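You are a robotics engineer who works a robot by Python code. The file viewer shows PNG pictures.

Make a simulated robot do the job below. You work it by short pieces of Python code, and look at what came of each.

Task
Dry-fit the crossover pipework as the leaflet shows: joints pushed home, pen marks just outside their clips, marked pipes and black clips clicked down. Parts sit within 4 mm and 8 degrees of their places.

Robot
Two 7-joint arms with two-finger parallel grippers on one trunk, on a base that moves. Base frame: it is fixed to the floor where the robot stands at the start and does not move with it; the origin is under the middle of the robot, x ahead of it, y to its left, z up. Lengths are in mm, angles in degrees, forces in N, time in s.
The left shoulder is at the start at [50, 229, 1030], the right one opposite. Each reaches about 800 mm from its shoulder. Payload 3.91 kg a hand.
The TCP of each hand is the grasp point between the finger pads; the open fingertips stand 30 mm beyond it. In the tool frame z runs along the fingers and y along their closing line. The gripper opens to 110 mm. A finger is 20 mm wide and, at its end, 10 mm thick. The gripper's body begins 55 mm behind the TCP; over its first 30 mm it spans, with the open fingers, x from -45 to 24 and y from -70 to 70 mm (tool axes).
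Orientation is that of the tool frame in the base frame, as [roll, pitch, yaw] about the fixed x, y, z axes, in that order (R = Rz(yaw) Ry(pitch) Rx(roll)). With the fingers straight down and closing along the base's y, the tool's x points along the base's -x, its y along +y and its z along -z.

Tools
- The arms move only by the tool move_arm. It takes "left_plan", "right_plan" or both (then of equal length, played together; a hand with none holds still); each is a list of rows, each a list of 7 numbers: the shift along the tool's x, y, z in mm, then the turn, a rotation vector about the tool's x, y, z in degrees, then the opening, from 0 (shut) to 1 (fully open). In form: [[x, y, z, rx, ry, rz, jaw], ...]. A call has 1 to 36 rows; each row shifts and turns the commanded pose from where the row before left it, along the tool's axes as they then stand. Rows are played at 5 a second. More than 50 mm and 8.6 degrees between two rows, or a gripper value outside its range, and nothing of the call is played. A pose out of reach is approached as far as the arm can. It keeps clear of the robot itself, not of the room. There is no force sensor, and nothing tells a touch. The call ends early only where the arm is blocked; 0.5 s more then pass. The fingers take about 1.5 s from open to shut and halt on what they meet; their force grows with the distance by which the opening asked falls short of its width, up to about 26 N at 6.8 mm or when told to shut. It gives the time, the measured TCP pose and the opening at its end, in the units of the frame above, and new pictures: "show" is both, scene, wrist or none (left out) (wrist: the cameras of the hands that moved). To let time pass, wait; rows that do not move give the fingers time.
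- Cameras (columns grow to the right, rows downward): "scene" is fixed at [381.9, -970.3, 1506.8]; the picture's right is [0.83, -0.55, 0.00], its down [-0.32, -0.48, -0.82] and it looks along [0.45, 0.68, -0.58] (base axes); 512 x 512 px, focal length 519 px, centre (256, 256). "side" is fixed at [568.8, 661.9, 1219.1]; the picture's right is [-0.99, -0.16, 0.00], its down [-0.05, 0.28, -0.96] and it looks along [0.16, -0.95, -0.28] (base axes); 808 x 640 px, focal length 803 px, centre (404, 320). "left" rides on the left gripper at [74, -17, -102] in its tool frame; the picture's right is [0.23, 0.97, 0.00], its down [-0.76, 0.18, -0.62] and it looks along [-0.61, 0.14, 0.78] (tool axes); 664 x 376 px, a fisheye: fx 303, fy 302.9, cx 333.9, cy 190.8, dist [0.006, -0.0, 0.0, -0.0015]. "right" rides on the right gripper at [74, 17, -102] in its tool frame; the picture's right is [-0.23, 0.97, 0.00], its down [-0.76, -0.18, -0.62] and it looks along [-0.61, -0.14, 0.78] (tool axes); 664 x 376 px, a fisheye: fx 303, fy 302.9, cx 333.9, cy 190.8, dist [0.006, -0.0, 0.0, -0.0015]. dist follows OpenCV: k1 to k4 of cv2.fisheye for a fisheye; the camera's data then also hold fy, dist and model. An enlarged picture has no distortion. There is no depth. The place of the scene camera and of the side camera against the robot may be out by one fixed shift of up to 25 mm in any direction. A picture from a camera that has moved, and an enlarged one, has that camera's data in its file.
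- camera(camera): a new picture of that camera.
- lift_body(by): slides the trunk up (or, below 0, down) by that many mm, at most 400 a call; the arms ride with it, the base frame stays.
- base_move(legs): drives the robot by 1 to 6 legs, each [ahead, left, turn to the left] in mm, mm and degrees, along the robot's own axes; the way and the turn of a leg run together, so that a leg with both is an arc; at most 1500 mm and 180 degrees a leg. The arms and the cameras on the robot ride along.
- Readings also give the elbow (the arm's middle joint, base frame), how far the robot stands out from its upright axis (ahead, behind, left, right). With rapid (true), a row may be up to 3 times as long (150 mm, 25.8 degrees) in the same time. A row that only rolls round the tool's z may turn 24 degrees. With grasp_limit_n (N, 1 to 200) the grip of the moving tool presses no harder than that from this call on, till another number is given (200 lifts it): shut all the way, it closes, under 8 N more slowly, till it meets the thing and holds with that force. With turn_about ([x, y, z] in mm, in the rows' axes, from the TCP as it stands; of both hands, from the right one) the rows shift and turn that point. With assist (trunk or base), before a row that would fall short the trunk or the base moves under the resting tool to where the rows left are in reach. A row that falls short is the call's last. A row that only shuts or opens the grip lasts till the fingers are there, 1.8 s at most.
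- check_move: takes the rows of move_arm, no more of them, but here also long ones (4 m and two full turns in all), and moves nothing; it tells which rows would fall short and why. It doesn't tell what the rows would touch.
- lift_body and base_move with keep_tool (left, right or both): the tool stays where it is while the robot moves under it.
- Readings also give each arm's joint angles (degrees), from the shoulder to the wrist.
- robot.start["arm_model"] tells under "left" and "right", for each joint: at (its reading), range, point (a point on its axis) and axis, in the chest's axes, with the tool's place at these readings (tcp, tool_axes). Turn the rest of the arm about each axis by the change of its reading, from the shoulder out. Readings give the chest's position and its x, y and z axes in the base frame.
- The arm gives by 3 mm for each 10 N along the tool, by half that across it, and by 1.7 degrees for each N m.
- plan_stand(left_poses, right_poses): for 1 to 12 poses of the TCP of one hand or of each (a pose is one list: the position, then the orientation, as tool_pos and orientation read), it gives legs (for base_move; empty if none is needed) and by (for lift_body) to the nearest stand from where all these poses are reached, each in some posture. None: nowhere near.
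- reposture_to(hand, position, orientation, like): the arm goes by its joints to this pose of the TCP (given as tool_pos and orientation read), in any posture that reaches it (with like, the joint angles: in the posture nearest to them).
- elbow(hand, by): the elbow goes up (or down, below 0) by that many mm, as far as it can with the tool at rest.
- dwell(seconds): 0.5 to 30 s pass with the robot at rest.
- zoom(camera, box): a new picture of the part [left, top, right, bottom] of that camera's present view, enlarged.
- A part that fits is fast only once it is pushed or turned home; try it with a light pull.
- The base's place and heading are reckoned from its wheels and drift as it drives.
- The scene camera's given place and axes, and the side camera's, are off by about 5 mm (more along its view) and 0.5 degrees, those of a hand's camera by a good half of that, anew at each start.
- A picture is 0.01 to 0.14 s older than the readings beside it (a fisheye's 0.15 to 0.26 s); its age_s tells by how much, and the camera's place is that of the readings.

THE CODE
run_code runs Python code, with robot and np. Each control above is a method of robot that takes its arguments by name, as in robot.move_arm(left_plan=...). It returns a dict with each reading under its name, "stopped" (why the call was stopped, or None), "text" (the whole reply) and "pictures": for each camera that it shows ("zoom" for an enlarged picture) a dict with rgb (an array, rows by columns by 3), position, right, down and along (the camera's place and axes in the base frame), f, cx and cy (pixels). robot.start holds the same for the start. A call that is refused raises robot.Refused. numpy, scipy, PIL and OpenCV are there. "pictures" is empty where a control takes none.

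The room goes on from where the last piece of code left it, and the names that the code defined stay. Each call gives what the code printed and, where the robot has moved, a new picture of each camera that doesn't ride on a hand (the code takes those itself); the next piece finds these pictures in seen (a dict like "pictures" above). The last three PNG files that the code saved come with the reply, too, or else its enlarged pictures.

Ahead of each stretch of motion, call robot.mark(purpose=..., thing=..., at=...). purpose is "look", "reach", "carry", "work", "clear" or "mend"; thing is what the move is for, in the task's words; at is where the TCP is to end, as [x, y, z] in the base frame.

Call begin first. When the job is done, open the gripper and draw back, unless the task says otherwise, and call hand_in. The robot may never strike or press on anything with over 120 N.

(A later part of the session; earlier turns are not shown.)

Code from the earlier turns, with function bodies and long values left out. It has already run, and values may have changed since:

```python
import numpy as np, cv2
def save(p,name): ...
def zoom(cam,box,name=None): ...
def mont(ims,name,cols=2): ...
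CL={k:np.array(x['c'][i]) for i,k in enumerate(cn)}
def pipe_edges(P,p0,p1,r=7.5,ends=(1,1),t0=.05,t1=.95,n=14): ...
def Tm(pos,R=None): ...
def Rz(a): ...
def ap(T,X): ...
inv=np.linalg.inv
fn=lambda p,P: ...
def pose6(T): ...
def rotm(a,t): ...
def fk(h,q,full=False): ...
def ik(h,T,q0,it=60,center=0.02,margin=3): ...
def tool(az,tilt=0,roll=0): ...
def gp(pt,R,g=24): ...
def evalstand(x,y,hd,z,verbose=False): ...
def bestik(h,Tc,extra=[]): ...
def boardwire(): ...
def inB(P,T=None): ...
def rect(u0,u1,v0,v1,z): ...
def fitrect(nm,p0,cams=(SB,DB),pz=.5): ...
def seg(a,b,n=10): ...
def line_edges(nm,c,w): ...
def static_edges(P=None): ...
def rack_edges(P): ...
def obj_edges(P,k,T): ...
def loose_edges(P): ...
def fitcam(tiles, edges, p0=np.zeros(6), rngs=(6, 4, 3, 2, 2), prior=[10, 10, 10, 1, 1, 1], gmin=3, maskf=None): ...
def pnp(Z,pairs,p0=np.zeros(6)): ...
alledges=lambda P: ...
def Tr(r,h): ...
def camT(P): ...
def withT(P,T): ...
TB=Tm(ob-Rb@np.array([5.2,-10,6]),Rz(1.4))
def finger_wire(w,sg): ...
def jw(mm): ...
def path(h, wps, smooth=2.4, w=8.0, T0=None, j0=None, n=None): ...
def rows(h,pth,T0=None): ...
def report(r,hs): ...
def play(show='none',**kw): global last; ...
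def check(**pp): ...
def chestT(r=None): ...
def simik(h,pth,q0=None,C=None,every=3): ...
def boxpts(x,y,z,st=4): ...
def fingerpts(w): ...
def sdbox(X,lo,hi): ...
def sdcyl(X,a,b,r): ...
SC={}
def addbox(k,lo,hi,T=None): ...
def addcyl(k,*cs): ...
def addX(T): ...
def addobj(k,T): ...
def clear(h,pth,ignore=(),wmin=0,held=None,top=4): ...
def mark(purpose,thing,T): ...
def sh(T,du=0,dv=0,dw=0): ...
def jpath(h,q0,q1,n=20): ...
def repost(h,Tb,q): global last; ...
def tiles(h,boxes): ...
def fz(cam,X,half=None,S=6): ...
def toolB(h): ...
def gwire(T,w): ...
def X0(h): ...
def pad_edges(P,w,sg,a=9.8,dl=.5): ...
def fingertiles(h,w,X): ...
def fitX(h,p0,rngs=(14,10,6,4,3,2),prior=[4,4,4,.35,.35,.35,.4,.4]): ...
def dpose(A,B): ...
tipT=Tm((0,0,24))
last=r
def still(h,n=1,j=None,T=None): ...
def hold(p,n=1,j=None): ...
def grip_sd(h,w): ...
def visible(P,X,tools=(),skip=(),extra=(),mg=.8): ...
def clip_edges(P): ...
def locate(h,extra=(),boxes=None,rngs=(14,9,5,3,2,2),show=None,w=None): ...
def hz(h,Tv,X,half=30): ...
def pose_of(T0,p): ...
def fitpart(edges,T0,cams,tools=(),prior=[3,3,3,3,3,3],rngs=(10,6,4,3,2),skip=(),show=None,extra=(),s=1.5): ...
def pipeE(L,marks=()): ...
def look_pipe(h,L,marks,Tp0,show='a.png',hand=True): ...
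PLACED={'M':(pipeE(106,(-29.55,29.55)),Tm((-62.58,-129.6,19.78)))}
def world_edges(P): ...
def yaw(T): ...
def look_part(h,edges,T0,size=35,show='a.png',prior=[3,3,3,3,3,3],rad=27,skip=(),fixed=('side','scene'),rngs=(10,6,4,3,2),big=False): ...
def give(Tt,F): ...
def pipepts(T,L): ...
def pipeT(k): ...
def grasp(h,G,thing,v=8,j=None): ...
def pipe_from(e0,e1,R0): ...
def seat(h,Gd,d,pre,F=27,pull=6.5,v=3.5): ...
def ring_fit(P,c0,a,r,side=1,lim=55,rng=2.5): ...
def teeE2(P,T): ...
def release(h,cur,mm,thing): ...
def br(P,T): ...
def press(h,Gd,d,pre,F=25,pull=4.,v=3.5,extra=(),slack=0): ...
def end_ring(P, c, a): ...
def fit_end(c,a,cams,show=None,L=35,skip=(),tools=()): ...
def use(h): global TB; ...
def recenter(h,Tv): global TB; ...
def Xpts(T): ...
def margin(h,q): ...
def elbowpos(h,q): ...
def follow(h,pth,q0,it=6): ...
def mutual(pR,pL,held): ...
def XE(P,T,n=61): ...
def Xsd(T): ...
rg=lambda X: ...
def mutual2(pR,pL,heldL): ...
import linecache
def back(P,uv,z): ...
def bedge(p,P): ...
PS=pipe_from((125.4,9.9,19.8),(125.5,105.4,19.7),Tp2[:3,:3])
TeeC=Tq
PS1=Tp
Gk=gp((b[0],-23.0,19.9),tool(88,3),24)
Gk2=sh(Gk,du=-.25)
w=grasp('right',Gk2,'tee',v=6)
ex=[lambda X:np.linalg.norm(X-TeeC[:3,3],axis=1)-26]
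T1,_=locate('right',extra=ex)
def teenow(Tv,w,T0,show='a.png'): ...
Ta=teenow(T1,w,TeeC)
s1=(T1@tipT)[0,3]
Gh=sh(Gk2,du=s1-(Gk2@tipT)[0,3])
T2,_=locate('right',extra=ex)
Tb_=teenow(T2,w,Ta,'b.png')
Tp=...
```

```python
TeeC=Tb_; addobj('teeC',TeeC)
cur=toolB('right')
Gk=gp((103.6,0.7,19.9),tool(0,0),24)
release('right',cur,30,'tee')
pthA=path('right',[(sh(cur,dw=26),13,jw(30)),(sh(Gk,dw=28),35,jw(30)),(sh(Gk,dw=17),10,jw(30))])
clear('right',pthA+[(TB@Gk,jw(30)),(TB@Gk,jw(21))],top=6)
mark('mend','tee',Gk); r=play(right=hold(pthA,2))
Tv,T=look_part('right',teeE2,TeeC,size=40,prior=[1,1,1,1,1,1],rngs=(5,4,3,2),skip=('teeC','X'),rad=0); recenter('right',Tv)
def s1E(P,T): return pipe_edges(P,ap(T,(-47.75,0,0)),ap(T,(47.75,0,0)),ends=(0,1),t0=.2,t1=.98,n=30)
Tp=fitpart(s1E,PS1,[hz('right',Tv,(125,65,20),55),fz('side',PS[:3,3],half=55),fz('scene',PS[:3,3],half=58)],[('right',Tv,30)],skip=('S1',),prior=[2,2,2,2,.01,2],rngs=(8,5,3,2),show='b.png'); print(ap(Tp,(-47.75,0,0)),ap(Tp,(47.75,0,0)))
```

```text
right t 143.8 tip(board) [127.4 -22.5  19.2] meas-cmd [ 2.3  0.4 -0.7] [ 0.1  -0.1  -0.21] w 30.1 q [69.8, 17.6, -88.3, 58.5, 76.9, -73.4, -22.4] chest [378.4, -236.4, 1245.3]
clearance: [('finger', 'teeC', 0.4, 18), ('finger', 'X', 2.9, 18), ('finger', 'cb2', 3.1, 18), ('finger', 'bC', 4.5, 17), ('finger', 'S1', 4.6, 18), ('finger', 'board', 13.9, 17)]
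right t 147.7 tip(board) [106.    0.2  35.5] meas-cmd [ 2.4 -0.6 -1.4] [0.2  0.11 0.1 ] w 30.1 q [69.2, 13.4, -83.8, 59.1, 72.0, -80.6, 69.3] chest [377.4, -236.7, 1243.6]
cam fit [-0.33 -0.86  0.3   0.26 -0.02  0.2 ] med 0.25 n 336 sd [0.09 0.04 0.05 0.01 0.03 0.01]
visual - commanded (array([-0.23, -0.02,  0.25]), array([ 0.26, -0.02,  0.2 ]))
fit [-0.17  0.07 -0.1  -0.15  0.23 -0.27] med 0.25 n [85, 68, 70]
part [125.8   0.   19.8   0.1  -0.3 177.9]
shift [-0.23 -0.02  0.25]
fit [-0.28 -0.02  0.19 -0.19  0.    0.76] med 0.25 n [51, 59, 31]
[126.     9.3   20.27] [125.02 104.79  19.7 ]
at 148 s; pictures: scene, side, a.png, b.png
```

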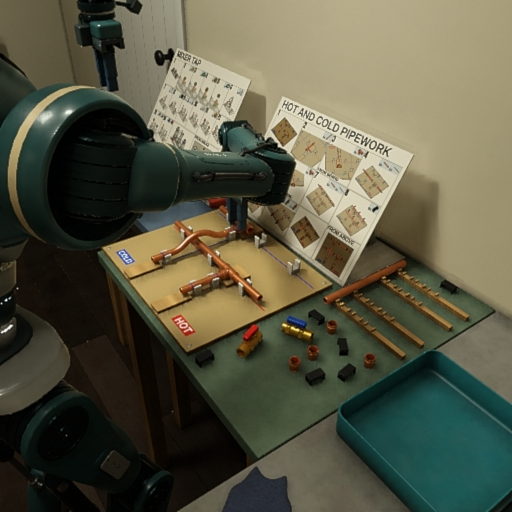

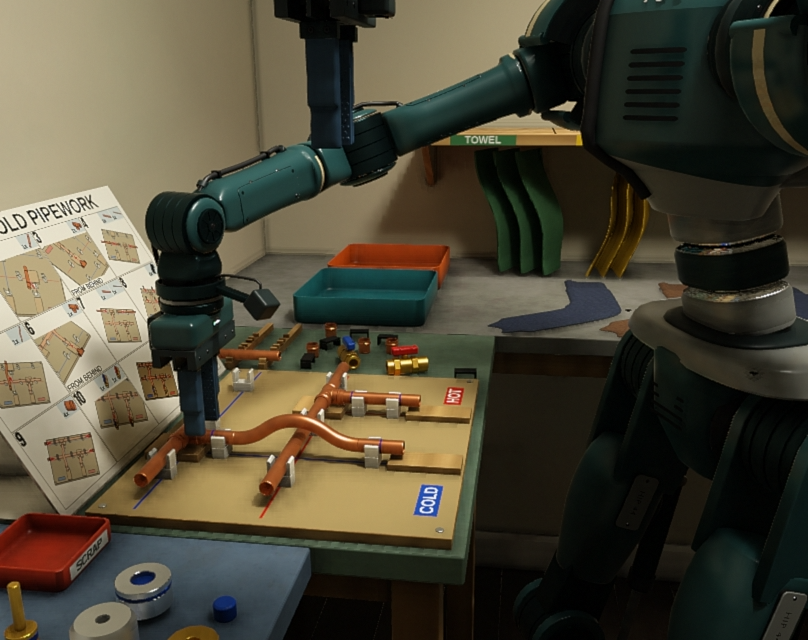

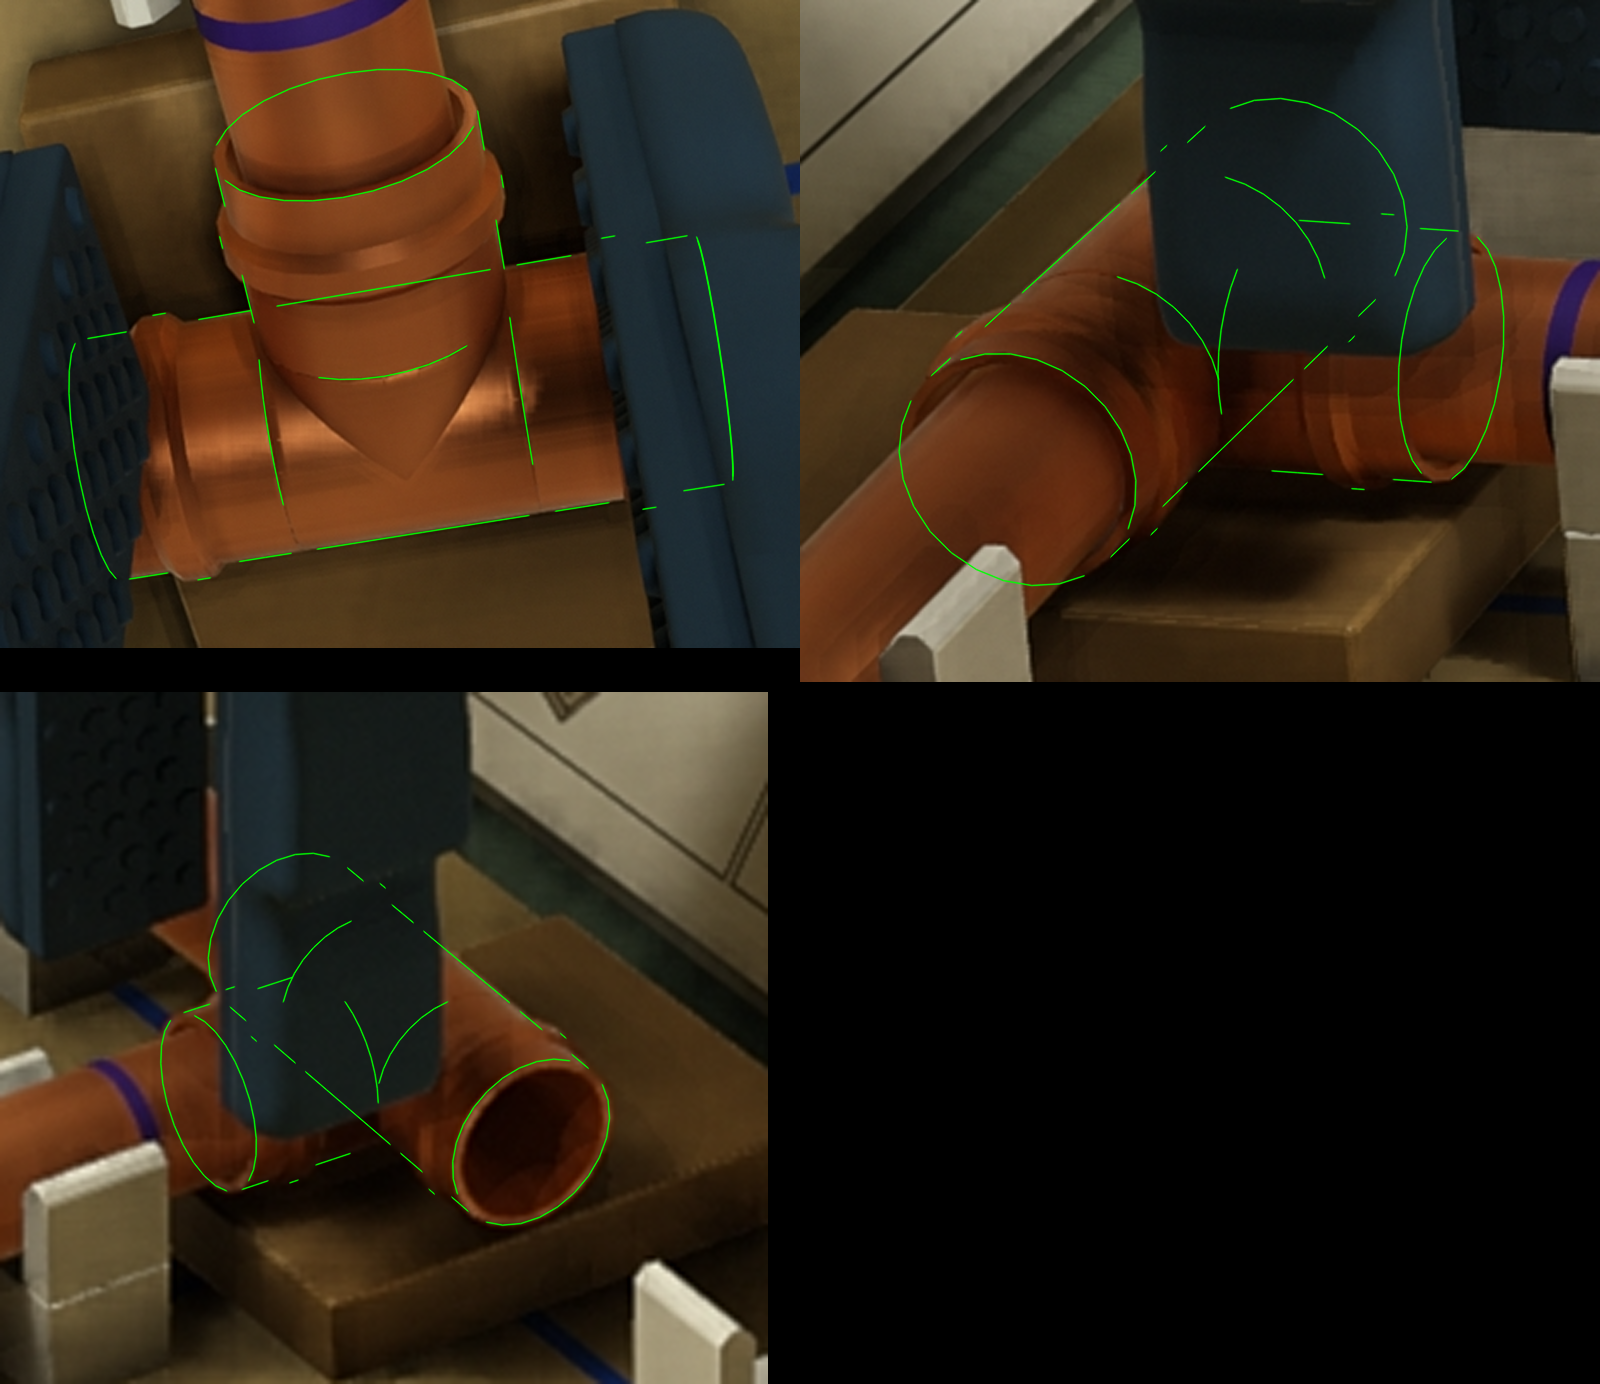

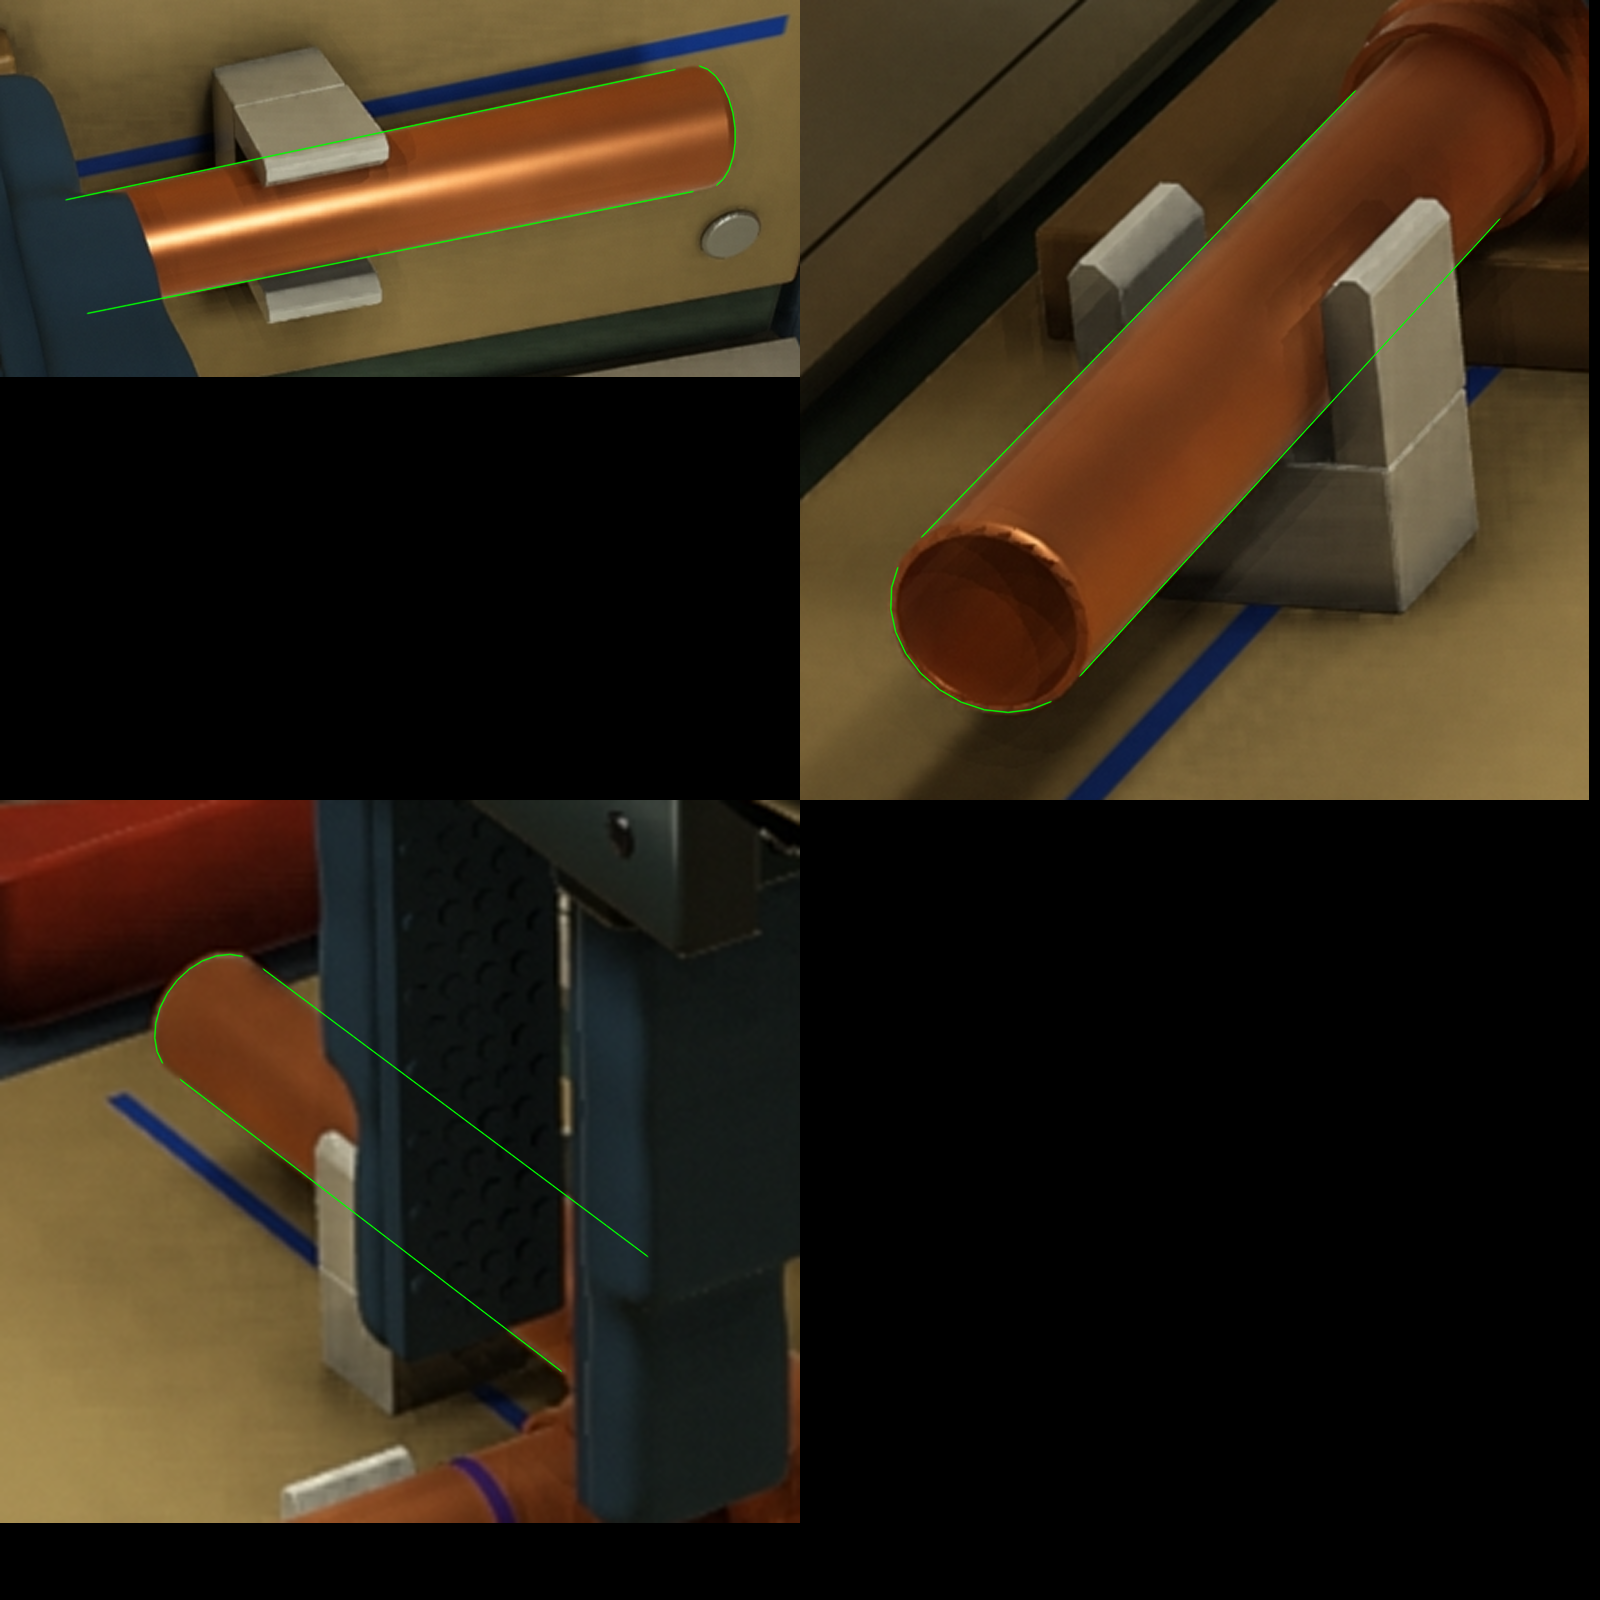

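```python
TeeC=T; PS1=Tp
b=ap(TeeC,(16.8,0,0)); print('bead',b)
Gk=gp((104.0,b[1],b[2]),tool(0,0),24)
w=grasp('right',Gk,'tee',v=6)
T1,_=locate('right',extra=ex); Ta=teenow(T1,w,TeeC,None)
mark('mend','tee',sh(Gk,du=-.8))
r=play(right=hold(path('right',[(give(sh(Gk,du=-.8),(-25,0,0)),2,0)],smooth=1),3))
T2,_=locate('right',extra=ex,rngs=(36,24,14,8,4,3,2)); Tb_=teenow(T2,w,sh(Ta,du=-.8),'a.png')
print('hand moved',((T2@tipT)[:3,3]-(T1@tipT)[:3,3]).round(2))
```

```text
bead [109.     0.62  19.89]
right t 149.4 tip(board) [105.6   1.4  19.1] meas-cmd [ 1.6  0.7 -0.8] [0.19 0.2  0.1 ] w 19.0 q [67.7, 12.3, -84.0, 56.4, 71.2, -78.8, 68.0] chest [377.5, -236.7, 1243.6]
cam fit [-0.15 -0.62  0.14  0.23  0.03  0.27] med 0.24 n 248 sd [0.1  0.05 0.06 0.02 0.04 0.01]
visual - commanded (array([-0.14,  0.23,  0.04]), array([0.23, 0.03, 0.27]))
fit [ 0.36  0.67 -0.06  0.22 -0.23  2.05] med 0.28 n [38, 43, 44]
tee [126.15   0.69  19.76] 180.0
right t 150.9 tip(board) [103.7   0.2  19.8] meas-cmd [ 4.6 -0.5 -0.1] [ 0.31 -0.29 -0.1 ] w 19.0 q [67.6, 12.7, -84.1, 57.7, 70.7, -78.7, 69.0] chest [378.7, -236.9, 1244.6]
cam fit [ 2.74 -0.76 -0.13  0.36 -0.4   0.16] med 0.19 n 251 sd [0.1  0.06 0.06 0.02 0.04 0.01]
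visual - commanded (array([3.67, 0.24, 0.27]), array([ 0.36, -0.4 ,  0.16]))
fit [-0.27  0.12  0.28  0.52 -0.6   0.39] med 0.27 n [37, 45, 46]
tee [125.08   0.81  20.03] -179.62
hand moved [-1.17  0.01  0.23]
at 151 s; pictures: scene, side, a.png
```

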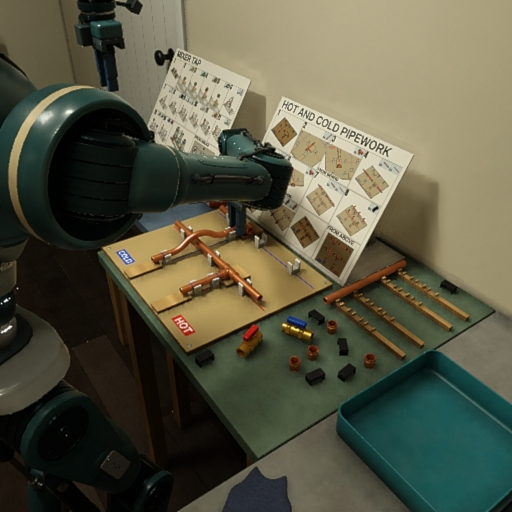

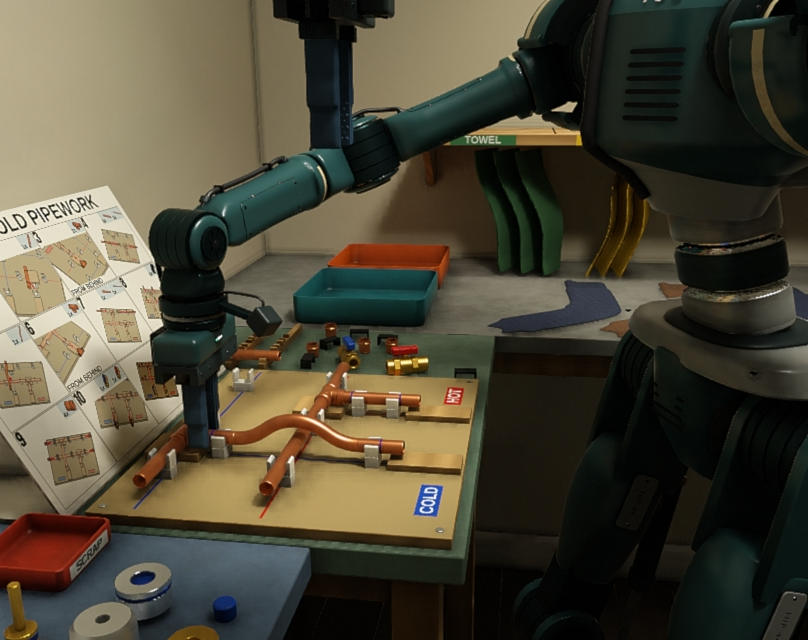

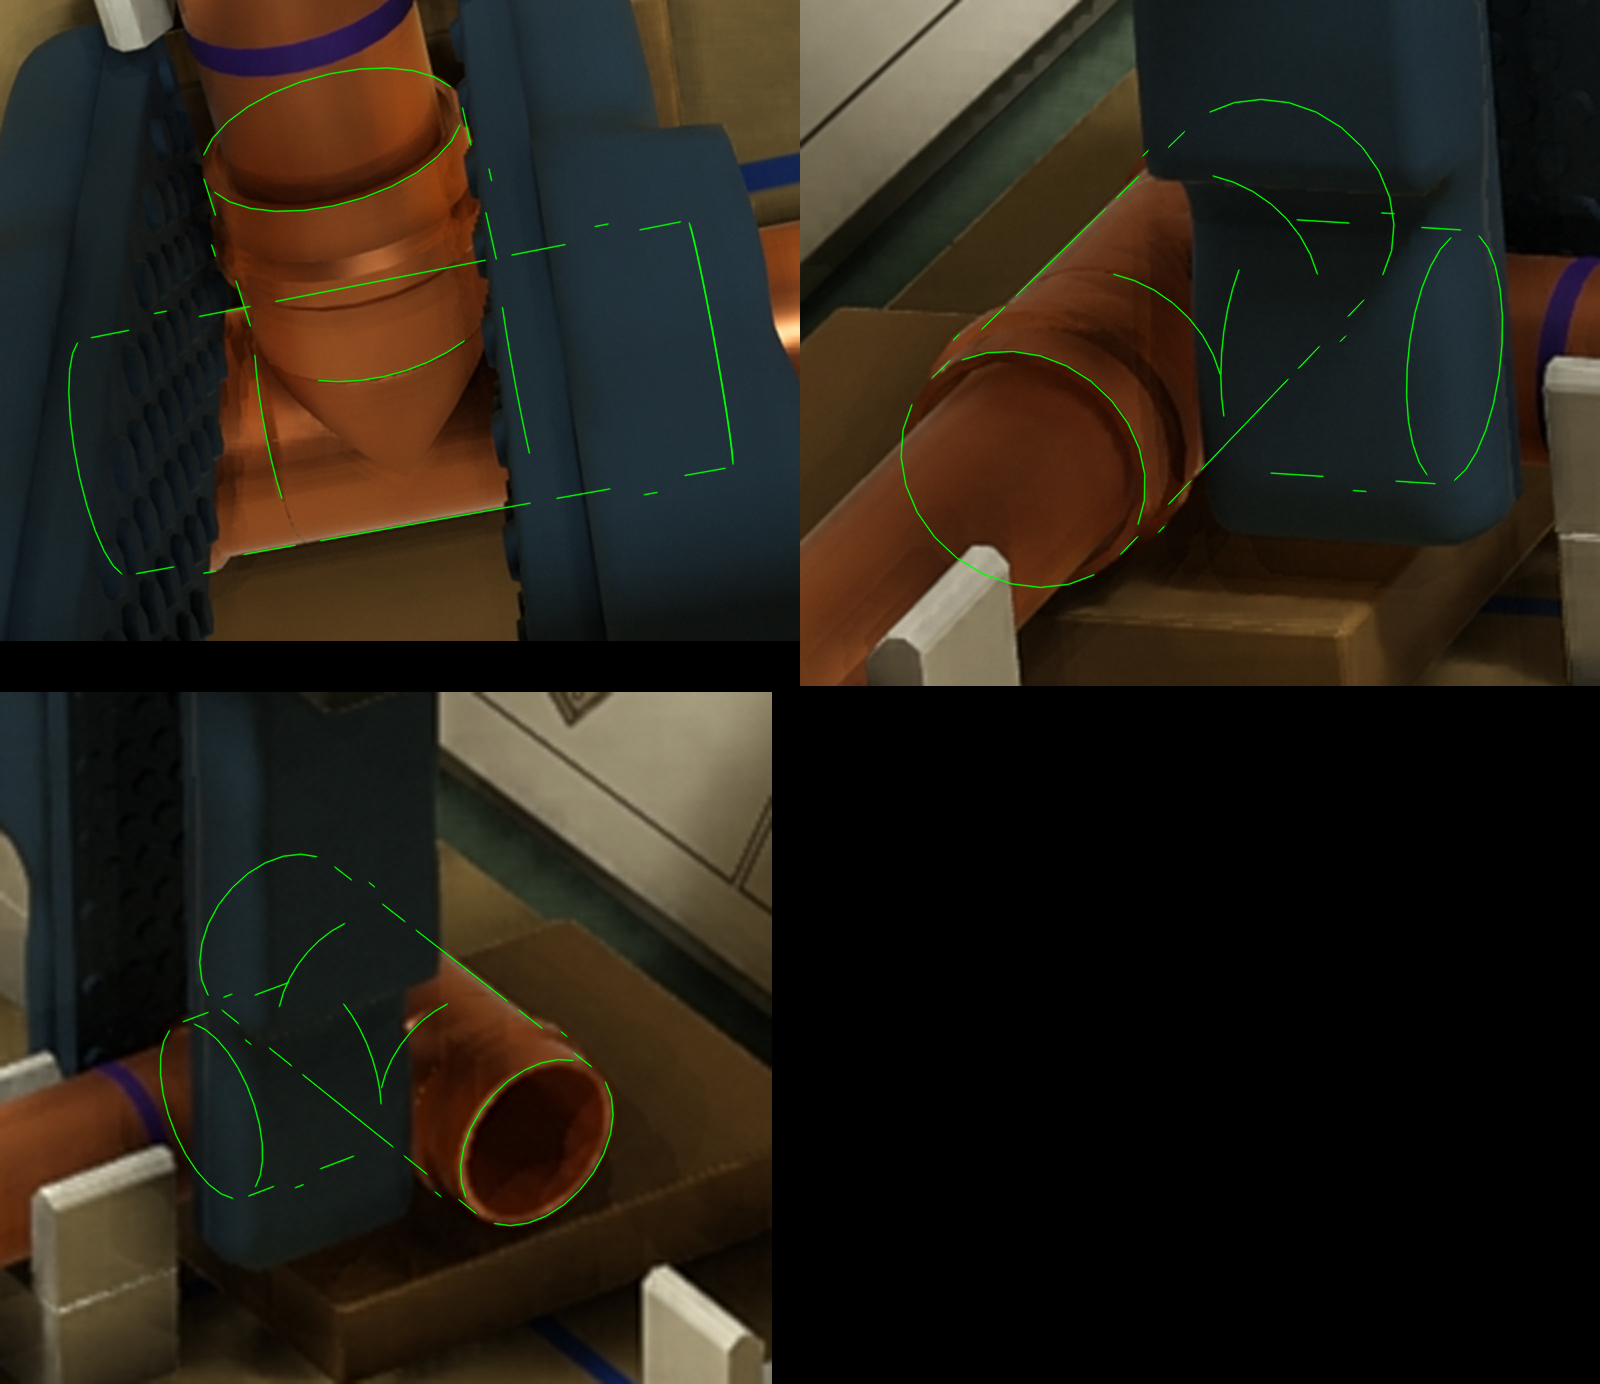

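```python
u1=(T2@tipT)[0,3]; Gh=sh(Gk,du=u1+.14-104.0)
mark('work','tee',Gh)
r=play(right=hold(path('right',[(give(Gh,(4,0,0)),3,0)],smooth=1),2))
T3,_=locate('right',extra=ex); print('came back',(T3@tipT)[0,3]-u1); Tc_=teenow(T3,w,Tb_,None)
Tp=fitpart(s1E,PS1,[hz('right',T3,(125,65,20),55),fz('side',PS[:3,3],half=55),fz('scene',PS[:3,3],half=58)],[('right',T3,19)],skip=('S1',),prior=[2,2,2,2,.01,2],rngs=(10,5,3,2),show='b.png'); print(ap(Tp,(-47.75,0,0)),ap(Tp,(47.75,0,0)))
```

```text
right t 152.0 tip(board) [104.3   0.6  19.4] meas-cmd [ 0.8 -0.  -0.5] [0.1 0.1 0.1] w 19.0 q [67.6, 12.4, -83.9, 56.7, 71.1, -78.9, 68.1] chest [378.5, -235.6, 1244.5]
cam fit [-0.35 -1.03  0.22  0.26  0.06  0.32] med 0.25 n 255 sd [0.1  0.05 0.06 0.02 0.04 0.01]
visual - commanded (array([-0.39, -0.06,  0.08]), array([0.26, 0.06, 0.32]))
came back 0.4223397312123751
fit [ 0.45 -0.27 -0.36 -0.19  0.4   0.11] med 0.26 n [41, 42, 46]
tee [125.53   0.53  19.67] -179.5
fit [-0.51  0.62  0.15  0.26 -0.   -1.14] med 0.24 n [57, 60, 31]
[124.54   9.91  20.21] [125.45 105.41  20.06]
at 152 s; pictures: scene, side, b.png
```

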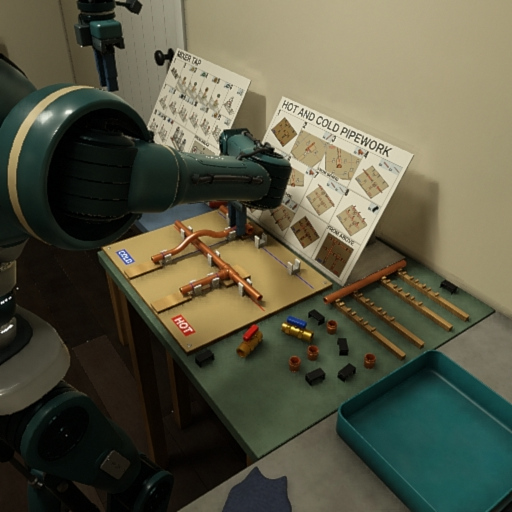

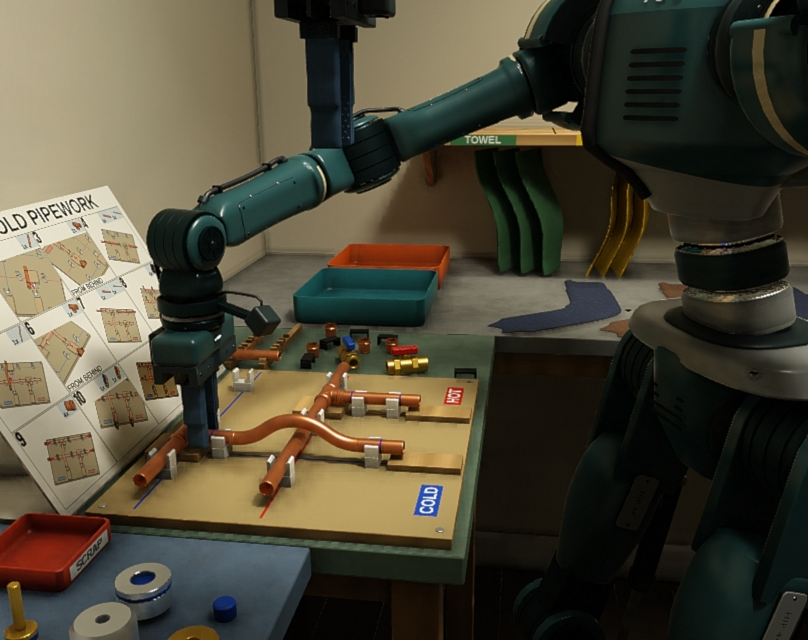

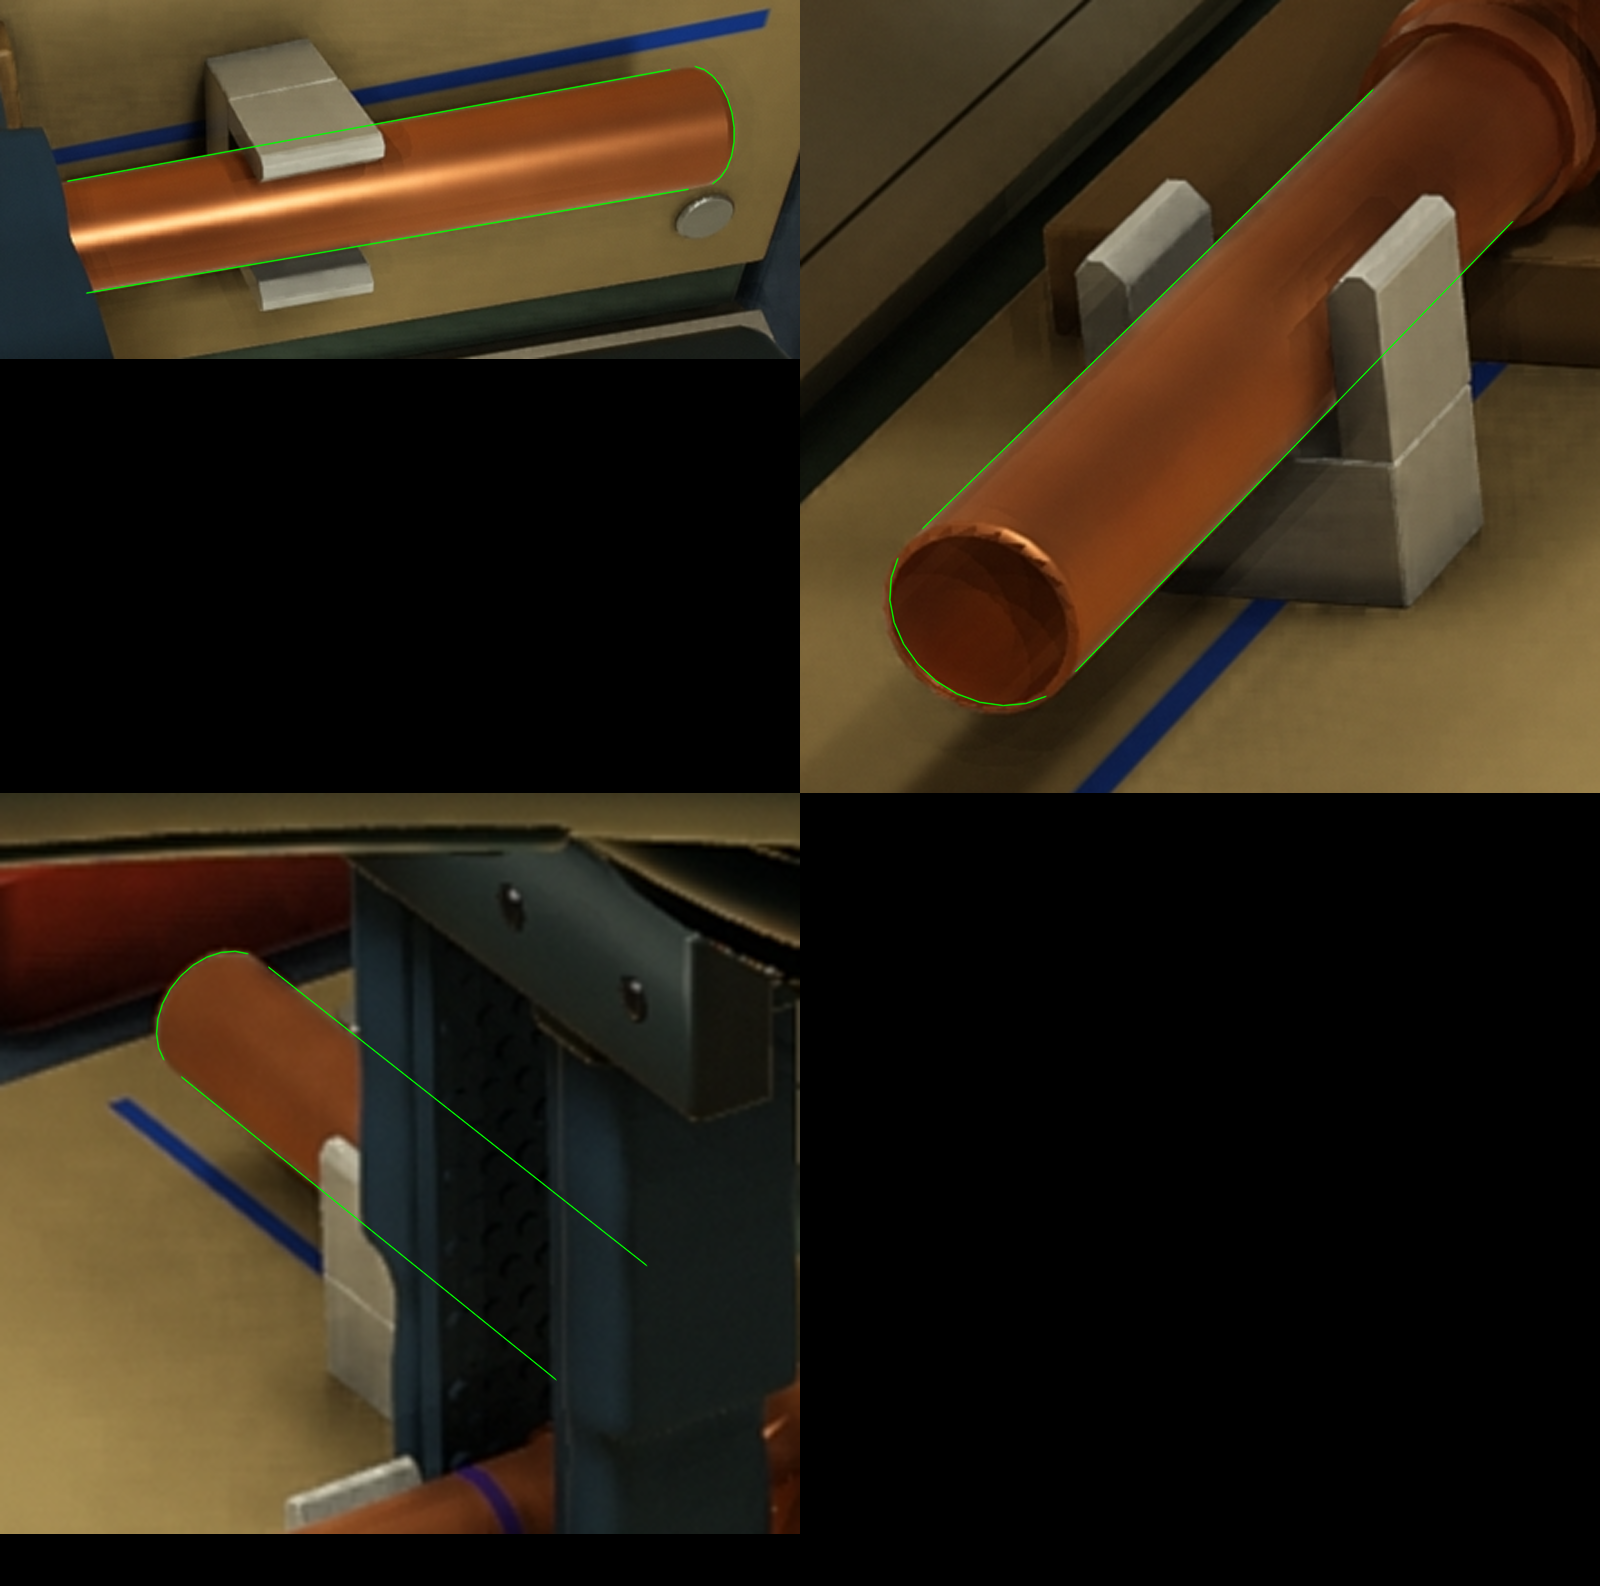

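```python
ims=[zoom('scene',b)['rgb'] for b in([275,100,365,190],[330,115,420,205],[285,160,375,250],[310,195,400,285])]
mont(ims,'a.png',2)
ims=[zoom('side',b)['rgb'] for b in([0,200,150,320],[0,290,150,410],[0,390,150,510])]
mont(ims,'b.png',2)
save(zoom('right',[100,180,560,376]),'c.png')
```

```text
at 152 s; pictures: a.png, b.png, c.png
```

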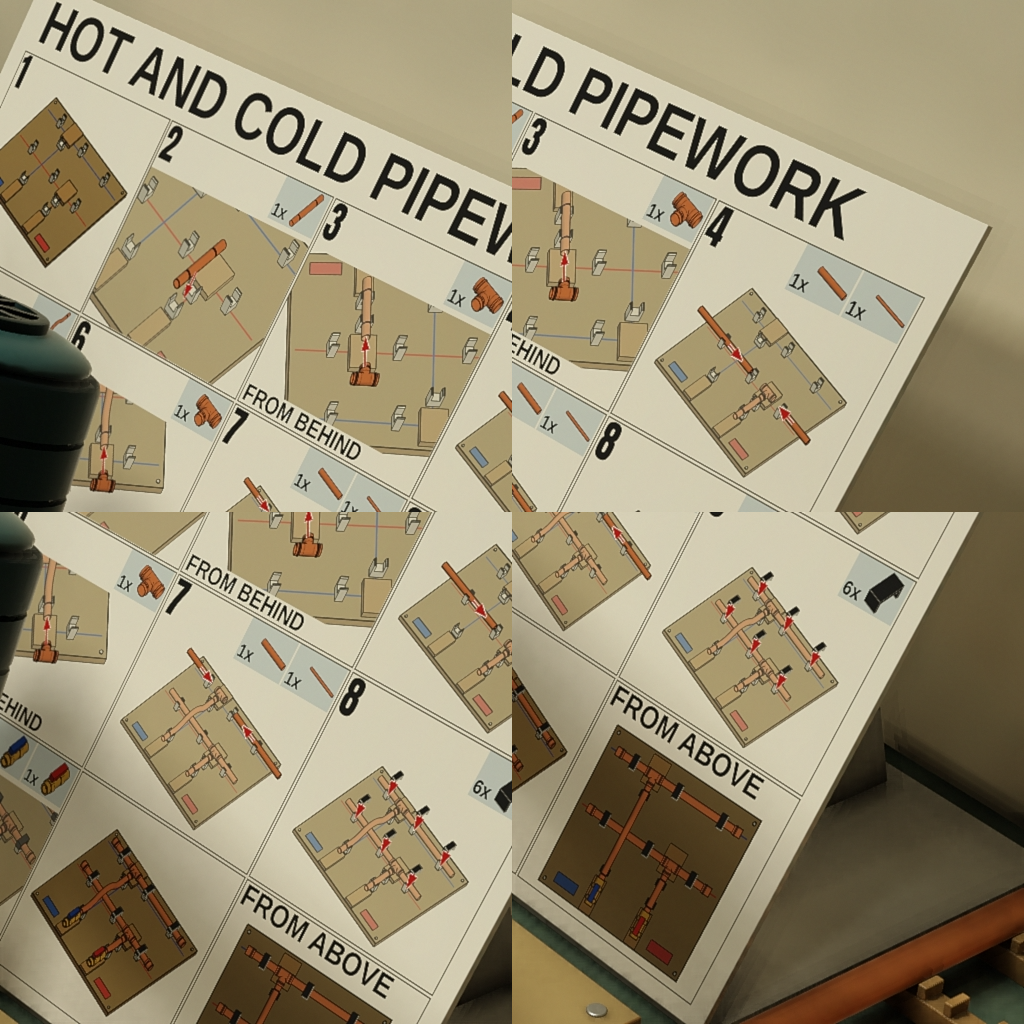

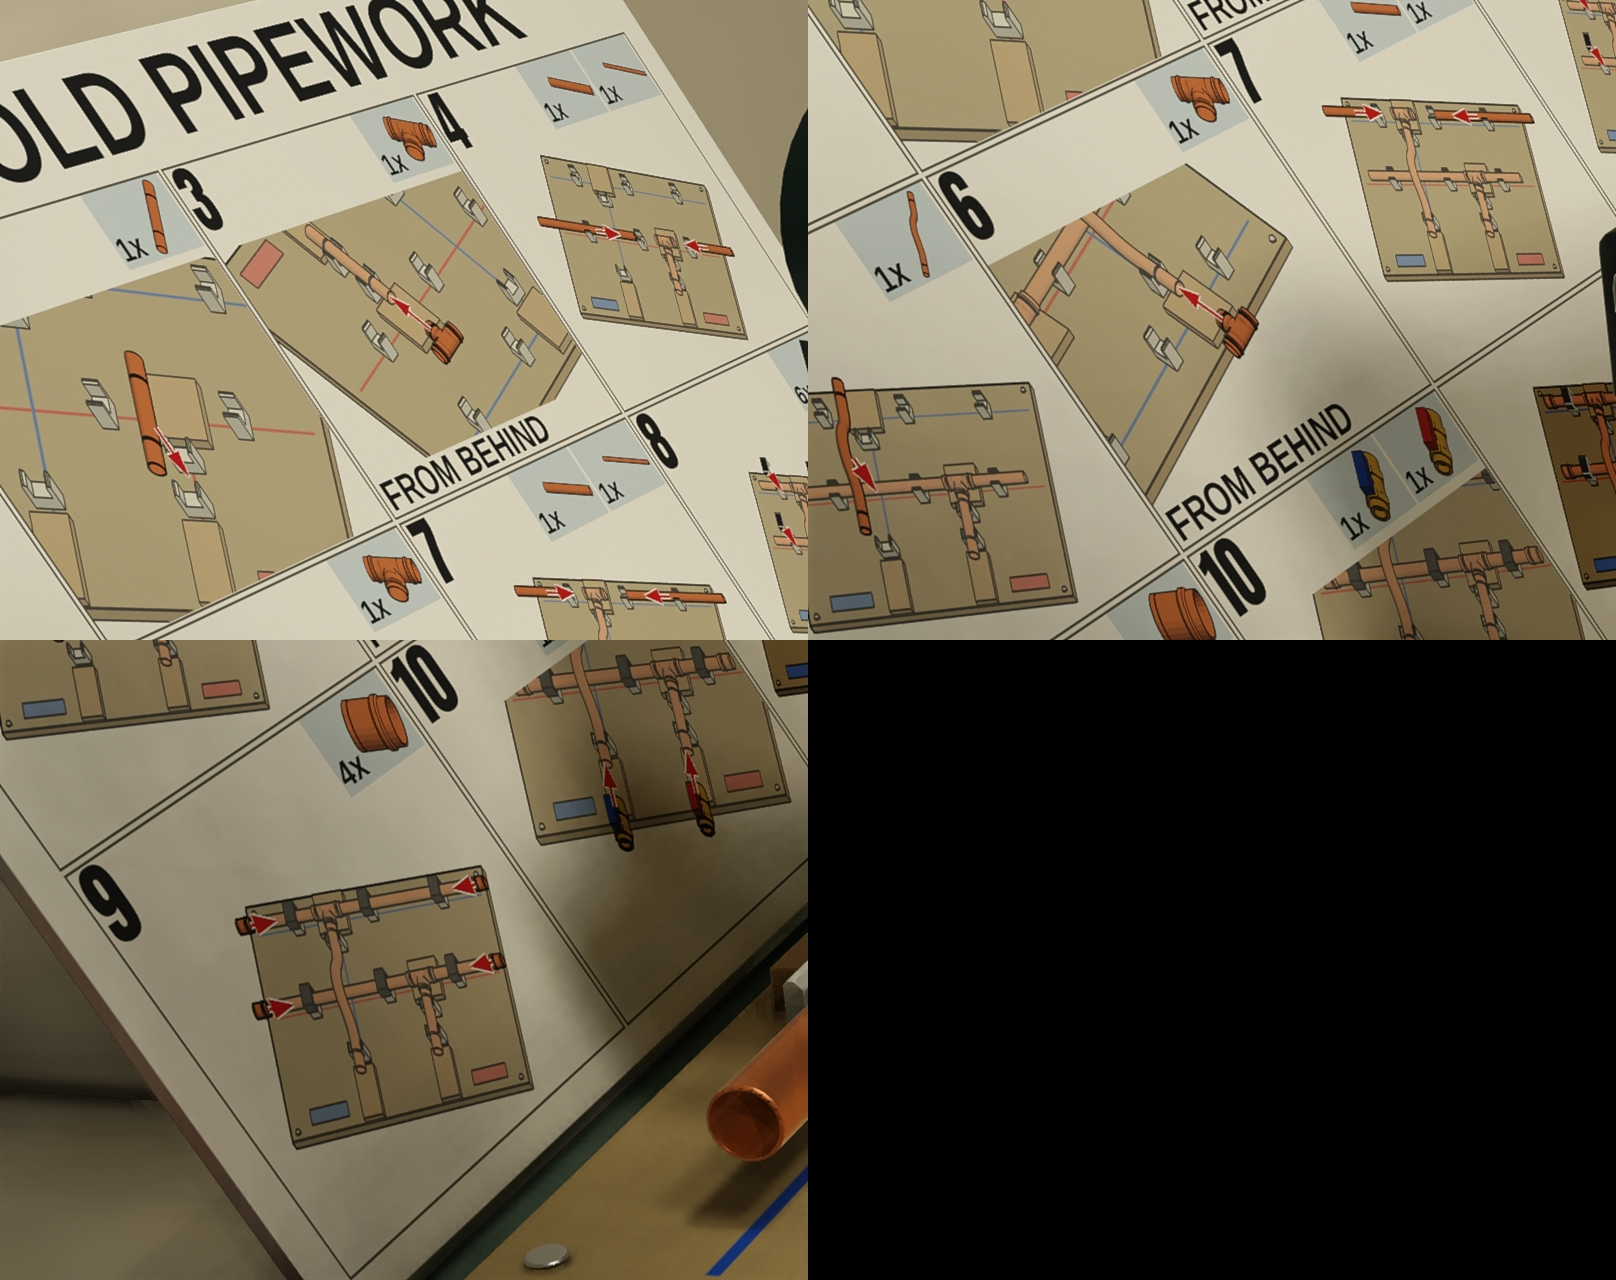

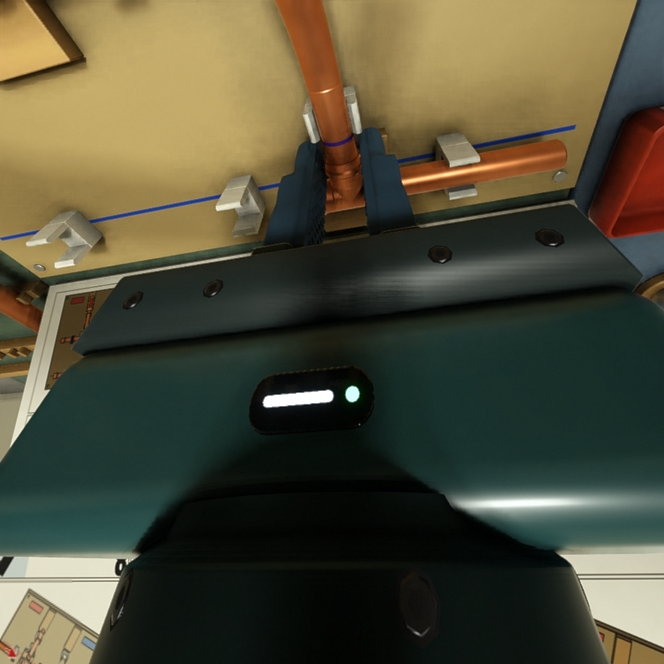

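```python
PS1=Tp; addcyl('S1',(ap(Tp,(-47.75,0,0)),ap(Tp,(47.75,0,0)),7.5))
TeeC=Tm((125.1,.65,19.8),Rz(180.3)); addobj('teeC',TeeC)
mark('work','tee',Gh)
r=play(right=path('right',[(sh(Gh,du=-1.2),2,0)],smooth=1))
cur=sh(Gh,du=-.3)
Tl=pipeT('L1'); Gl=gp((Tl[0,3]-3,Tl[1,3],7.35),tool(0,31),24); Hl=inv(Gl)@Tl
pthA=path('right',[(sh(cur,dw=32),16,jw(30)),(Tm((85,-80,105),tool(0,10)),45,jw(26)),(Tm((105,-290,105),tool(0,31)),48,jw(22)),(sh(Gl,du=-30,dw=48),40,jw(22)),(sh(Gl,du=-11,dw=19),16,jw(22))],T0=TB@cur,j0=jw(30))
clear('right',pthA+[(TB@Gl,jw(22))],top=8)
PL_=Tm((125.45,-8.7-112.95,19.65),Rz(90)); Gq=PL_@inv(Hl)
pthB=path('right',[(sh(Gl,du=-6,dw=22),11,0),(sh(Gl,du=-50,dw=62),30,0),(Tm((55,-300,105),tool(5,31)),48,0),(Tm((60,-230,105),tool(70,31)),48,0),(sh(Gq,du=-8,dv=-22,dw=50),35,0),(sh(Gq,dv=-19,dw=19),14,0)],T0=TB@Gl,j0=0)
clear('right',pthB[1:],held=pipepts(Hl,226),wmin=15,top=8,ignore=('L1',))
q2,mm,ee,Q=follow('right',pthA+[(TB@Gl,0)]+pthB+[(TB@Gq,0)],last['right_joint angles']); print(mm,ee); print(Q[::5].round())
```

```text
right t 152.7 tip(board) [105.2   1.4  19.4] meas-cmd [ 3.5  0.6 -0.5] [ 0.2 -0.1  0. ] w 19.0 q [67.5, 12.5, -83.9, 57.1, 70.9, -78.9, 68.5] chest [378.6, -235.6, 1244.5]
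clearance: [('finger', 'leaflet', 0.4, 15), ('finger', 'teeC', 2.7, 0), ('finger', 'L1', 3.5, 15), ('finger', 'cb2', 3.6, 0), ('finger', 'S1', 4.6, 0), ('finger', 'X', 7.3, 0), ('finger', 'bC', 8.2, 0), ('finger', 'table', 9.3, 15)]
clearance: [('held', 'cM', 3.5, 20), ('held', 'cR', 3.5, 20), ('held', 'stops135', 3.7, 0), ('held', 'stops185', 3.7, 0), ('held', 'stops265', 3.7, 0), ('held', 'stops315', 3.7, 0), ('finger', 'leaflet', 3.9, 0), ('held', 'teeC', 5.5, 20)]
15.191577558438127 1.1287823092664158e-12
[[ 67.  13. -83.  58.  70. -80.  69.]
 [ 68.  41. -84. 100.  58. -83.  84.]
 [ 56.  68. -80. 107.  40. -62.  76.]
 [ 49.  59. -74.  87.  40. -54.  67.]
 [ 46.  67. -68. 105.  39. -63.  71.]
 [ 38.  79. -66. 128.  38. -56.  61.]
 [ 42.  76. -65. 118.  68. -45.   2.]
 [ 48.  52. -62.  88.  86. -58. -42.]]
at 153 s; pictures: scene, side
```

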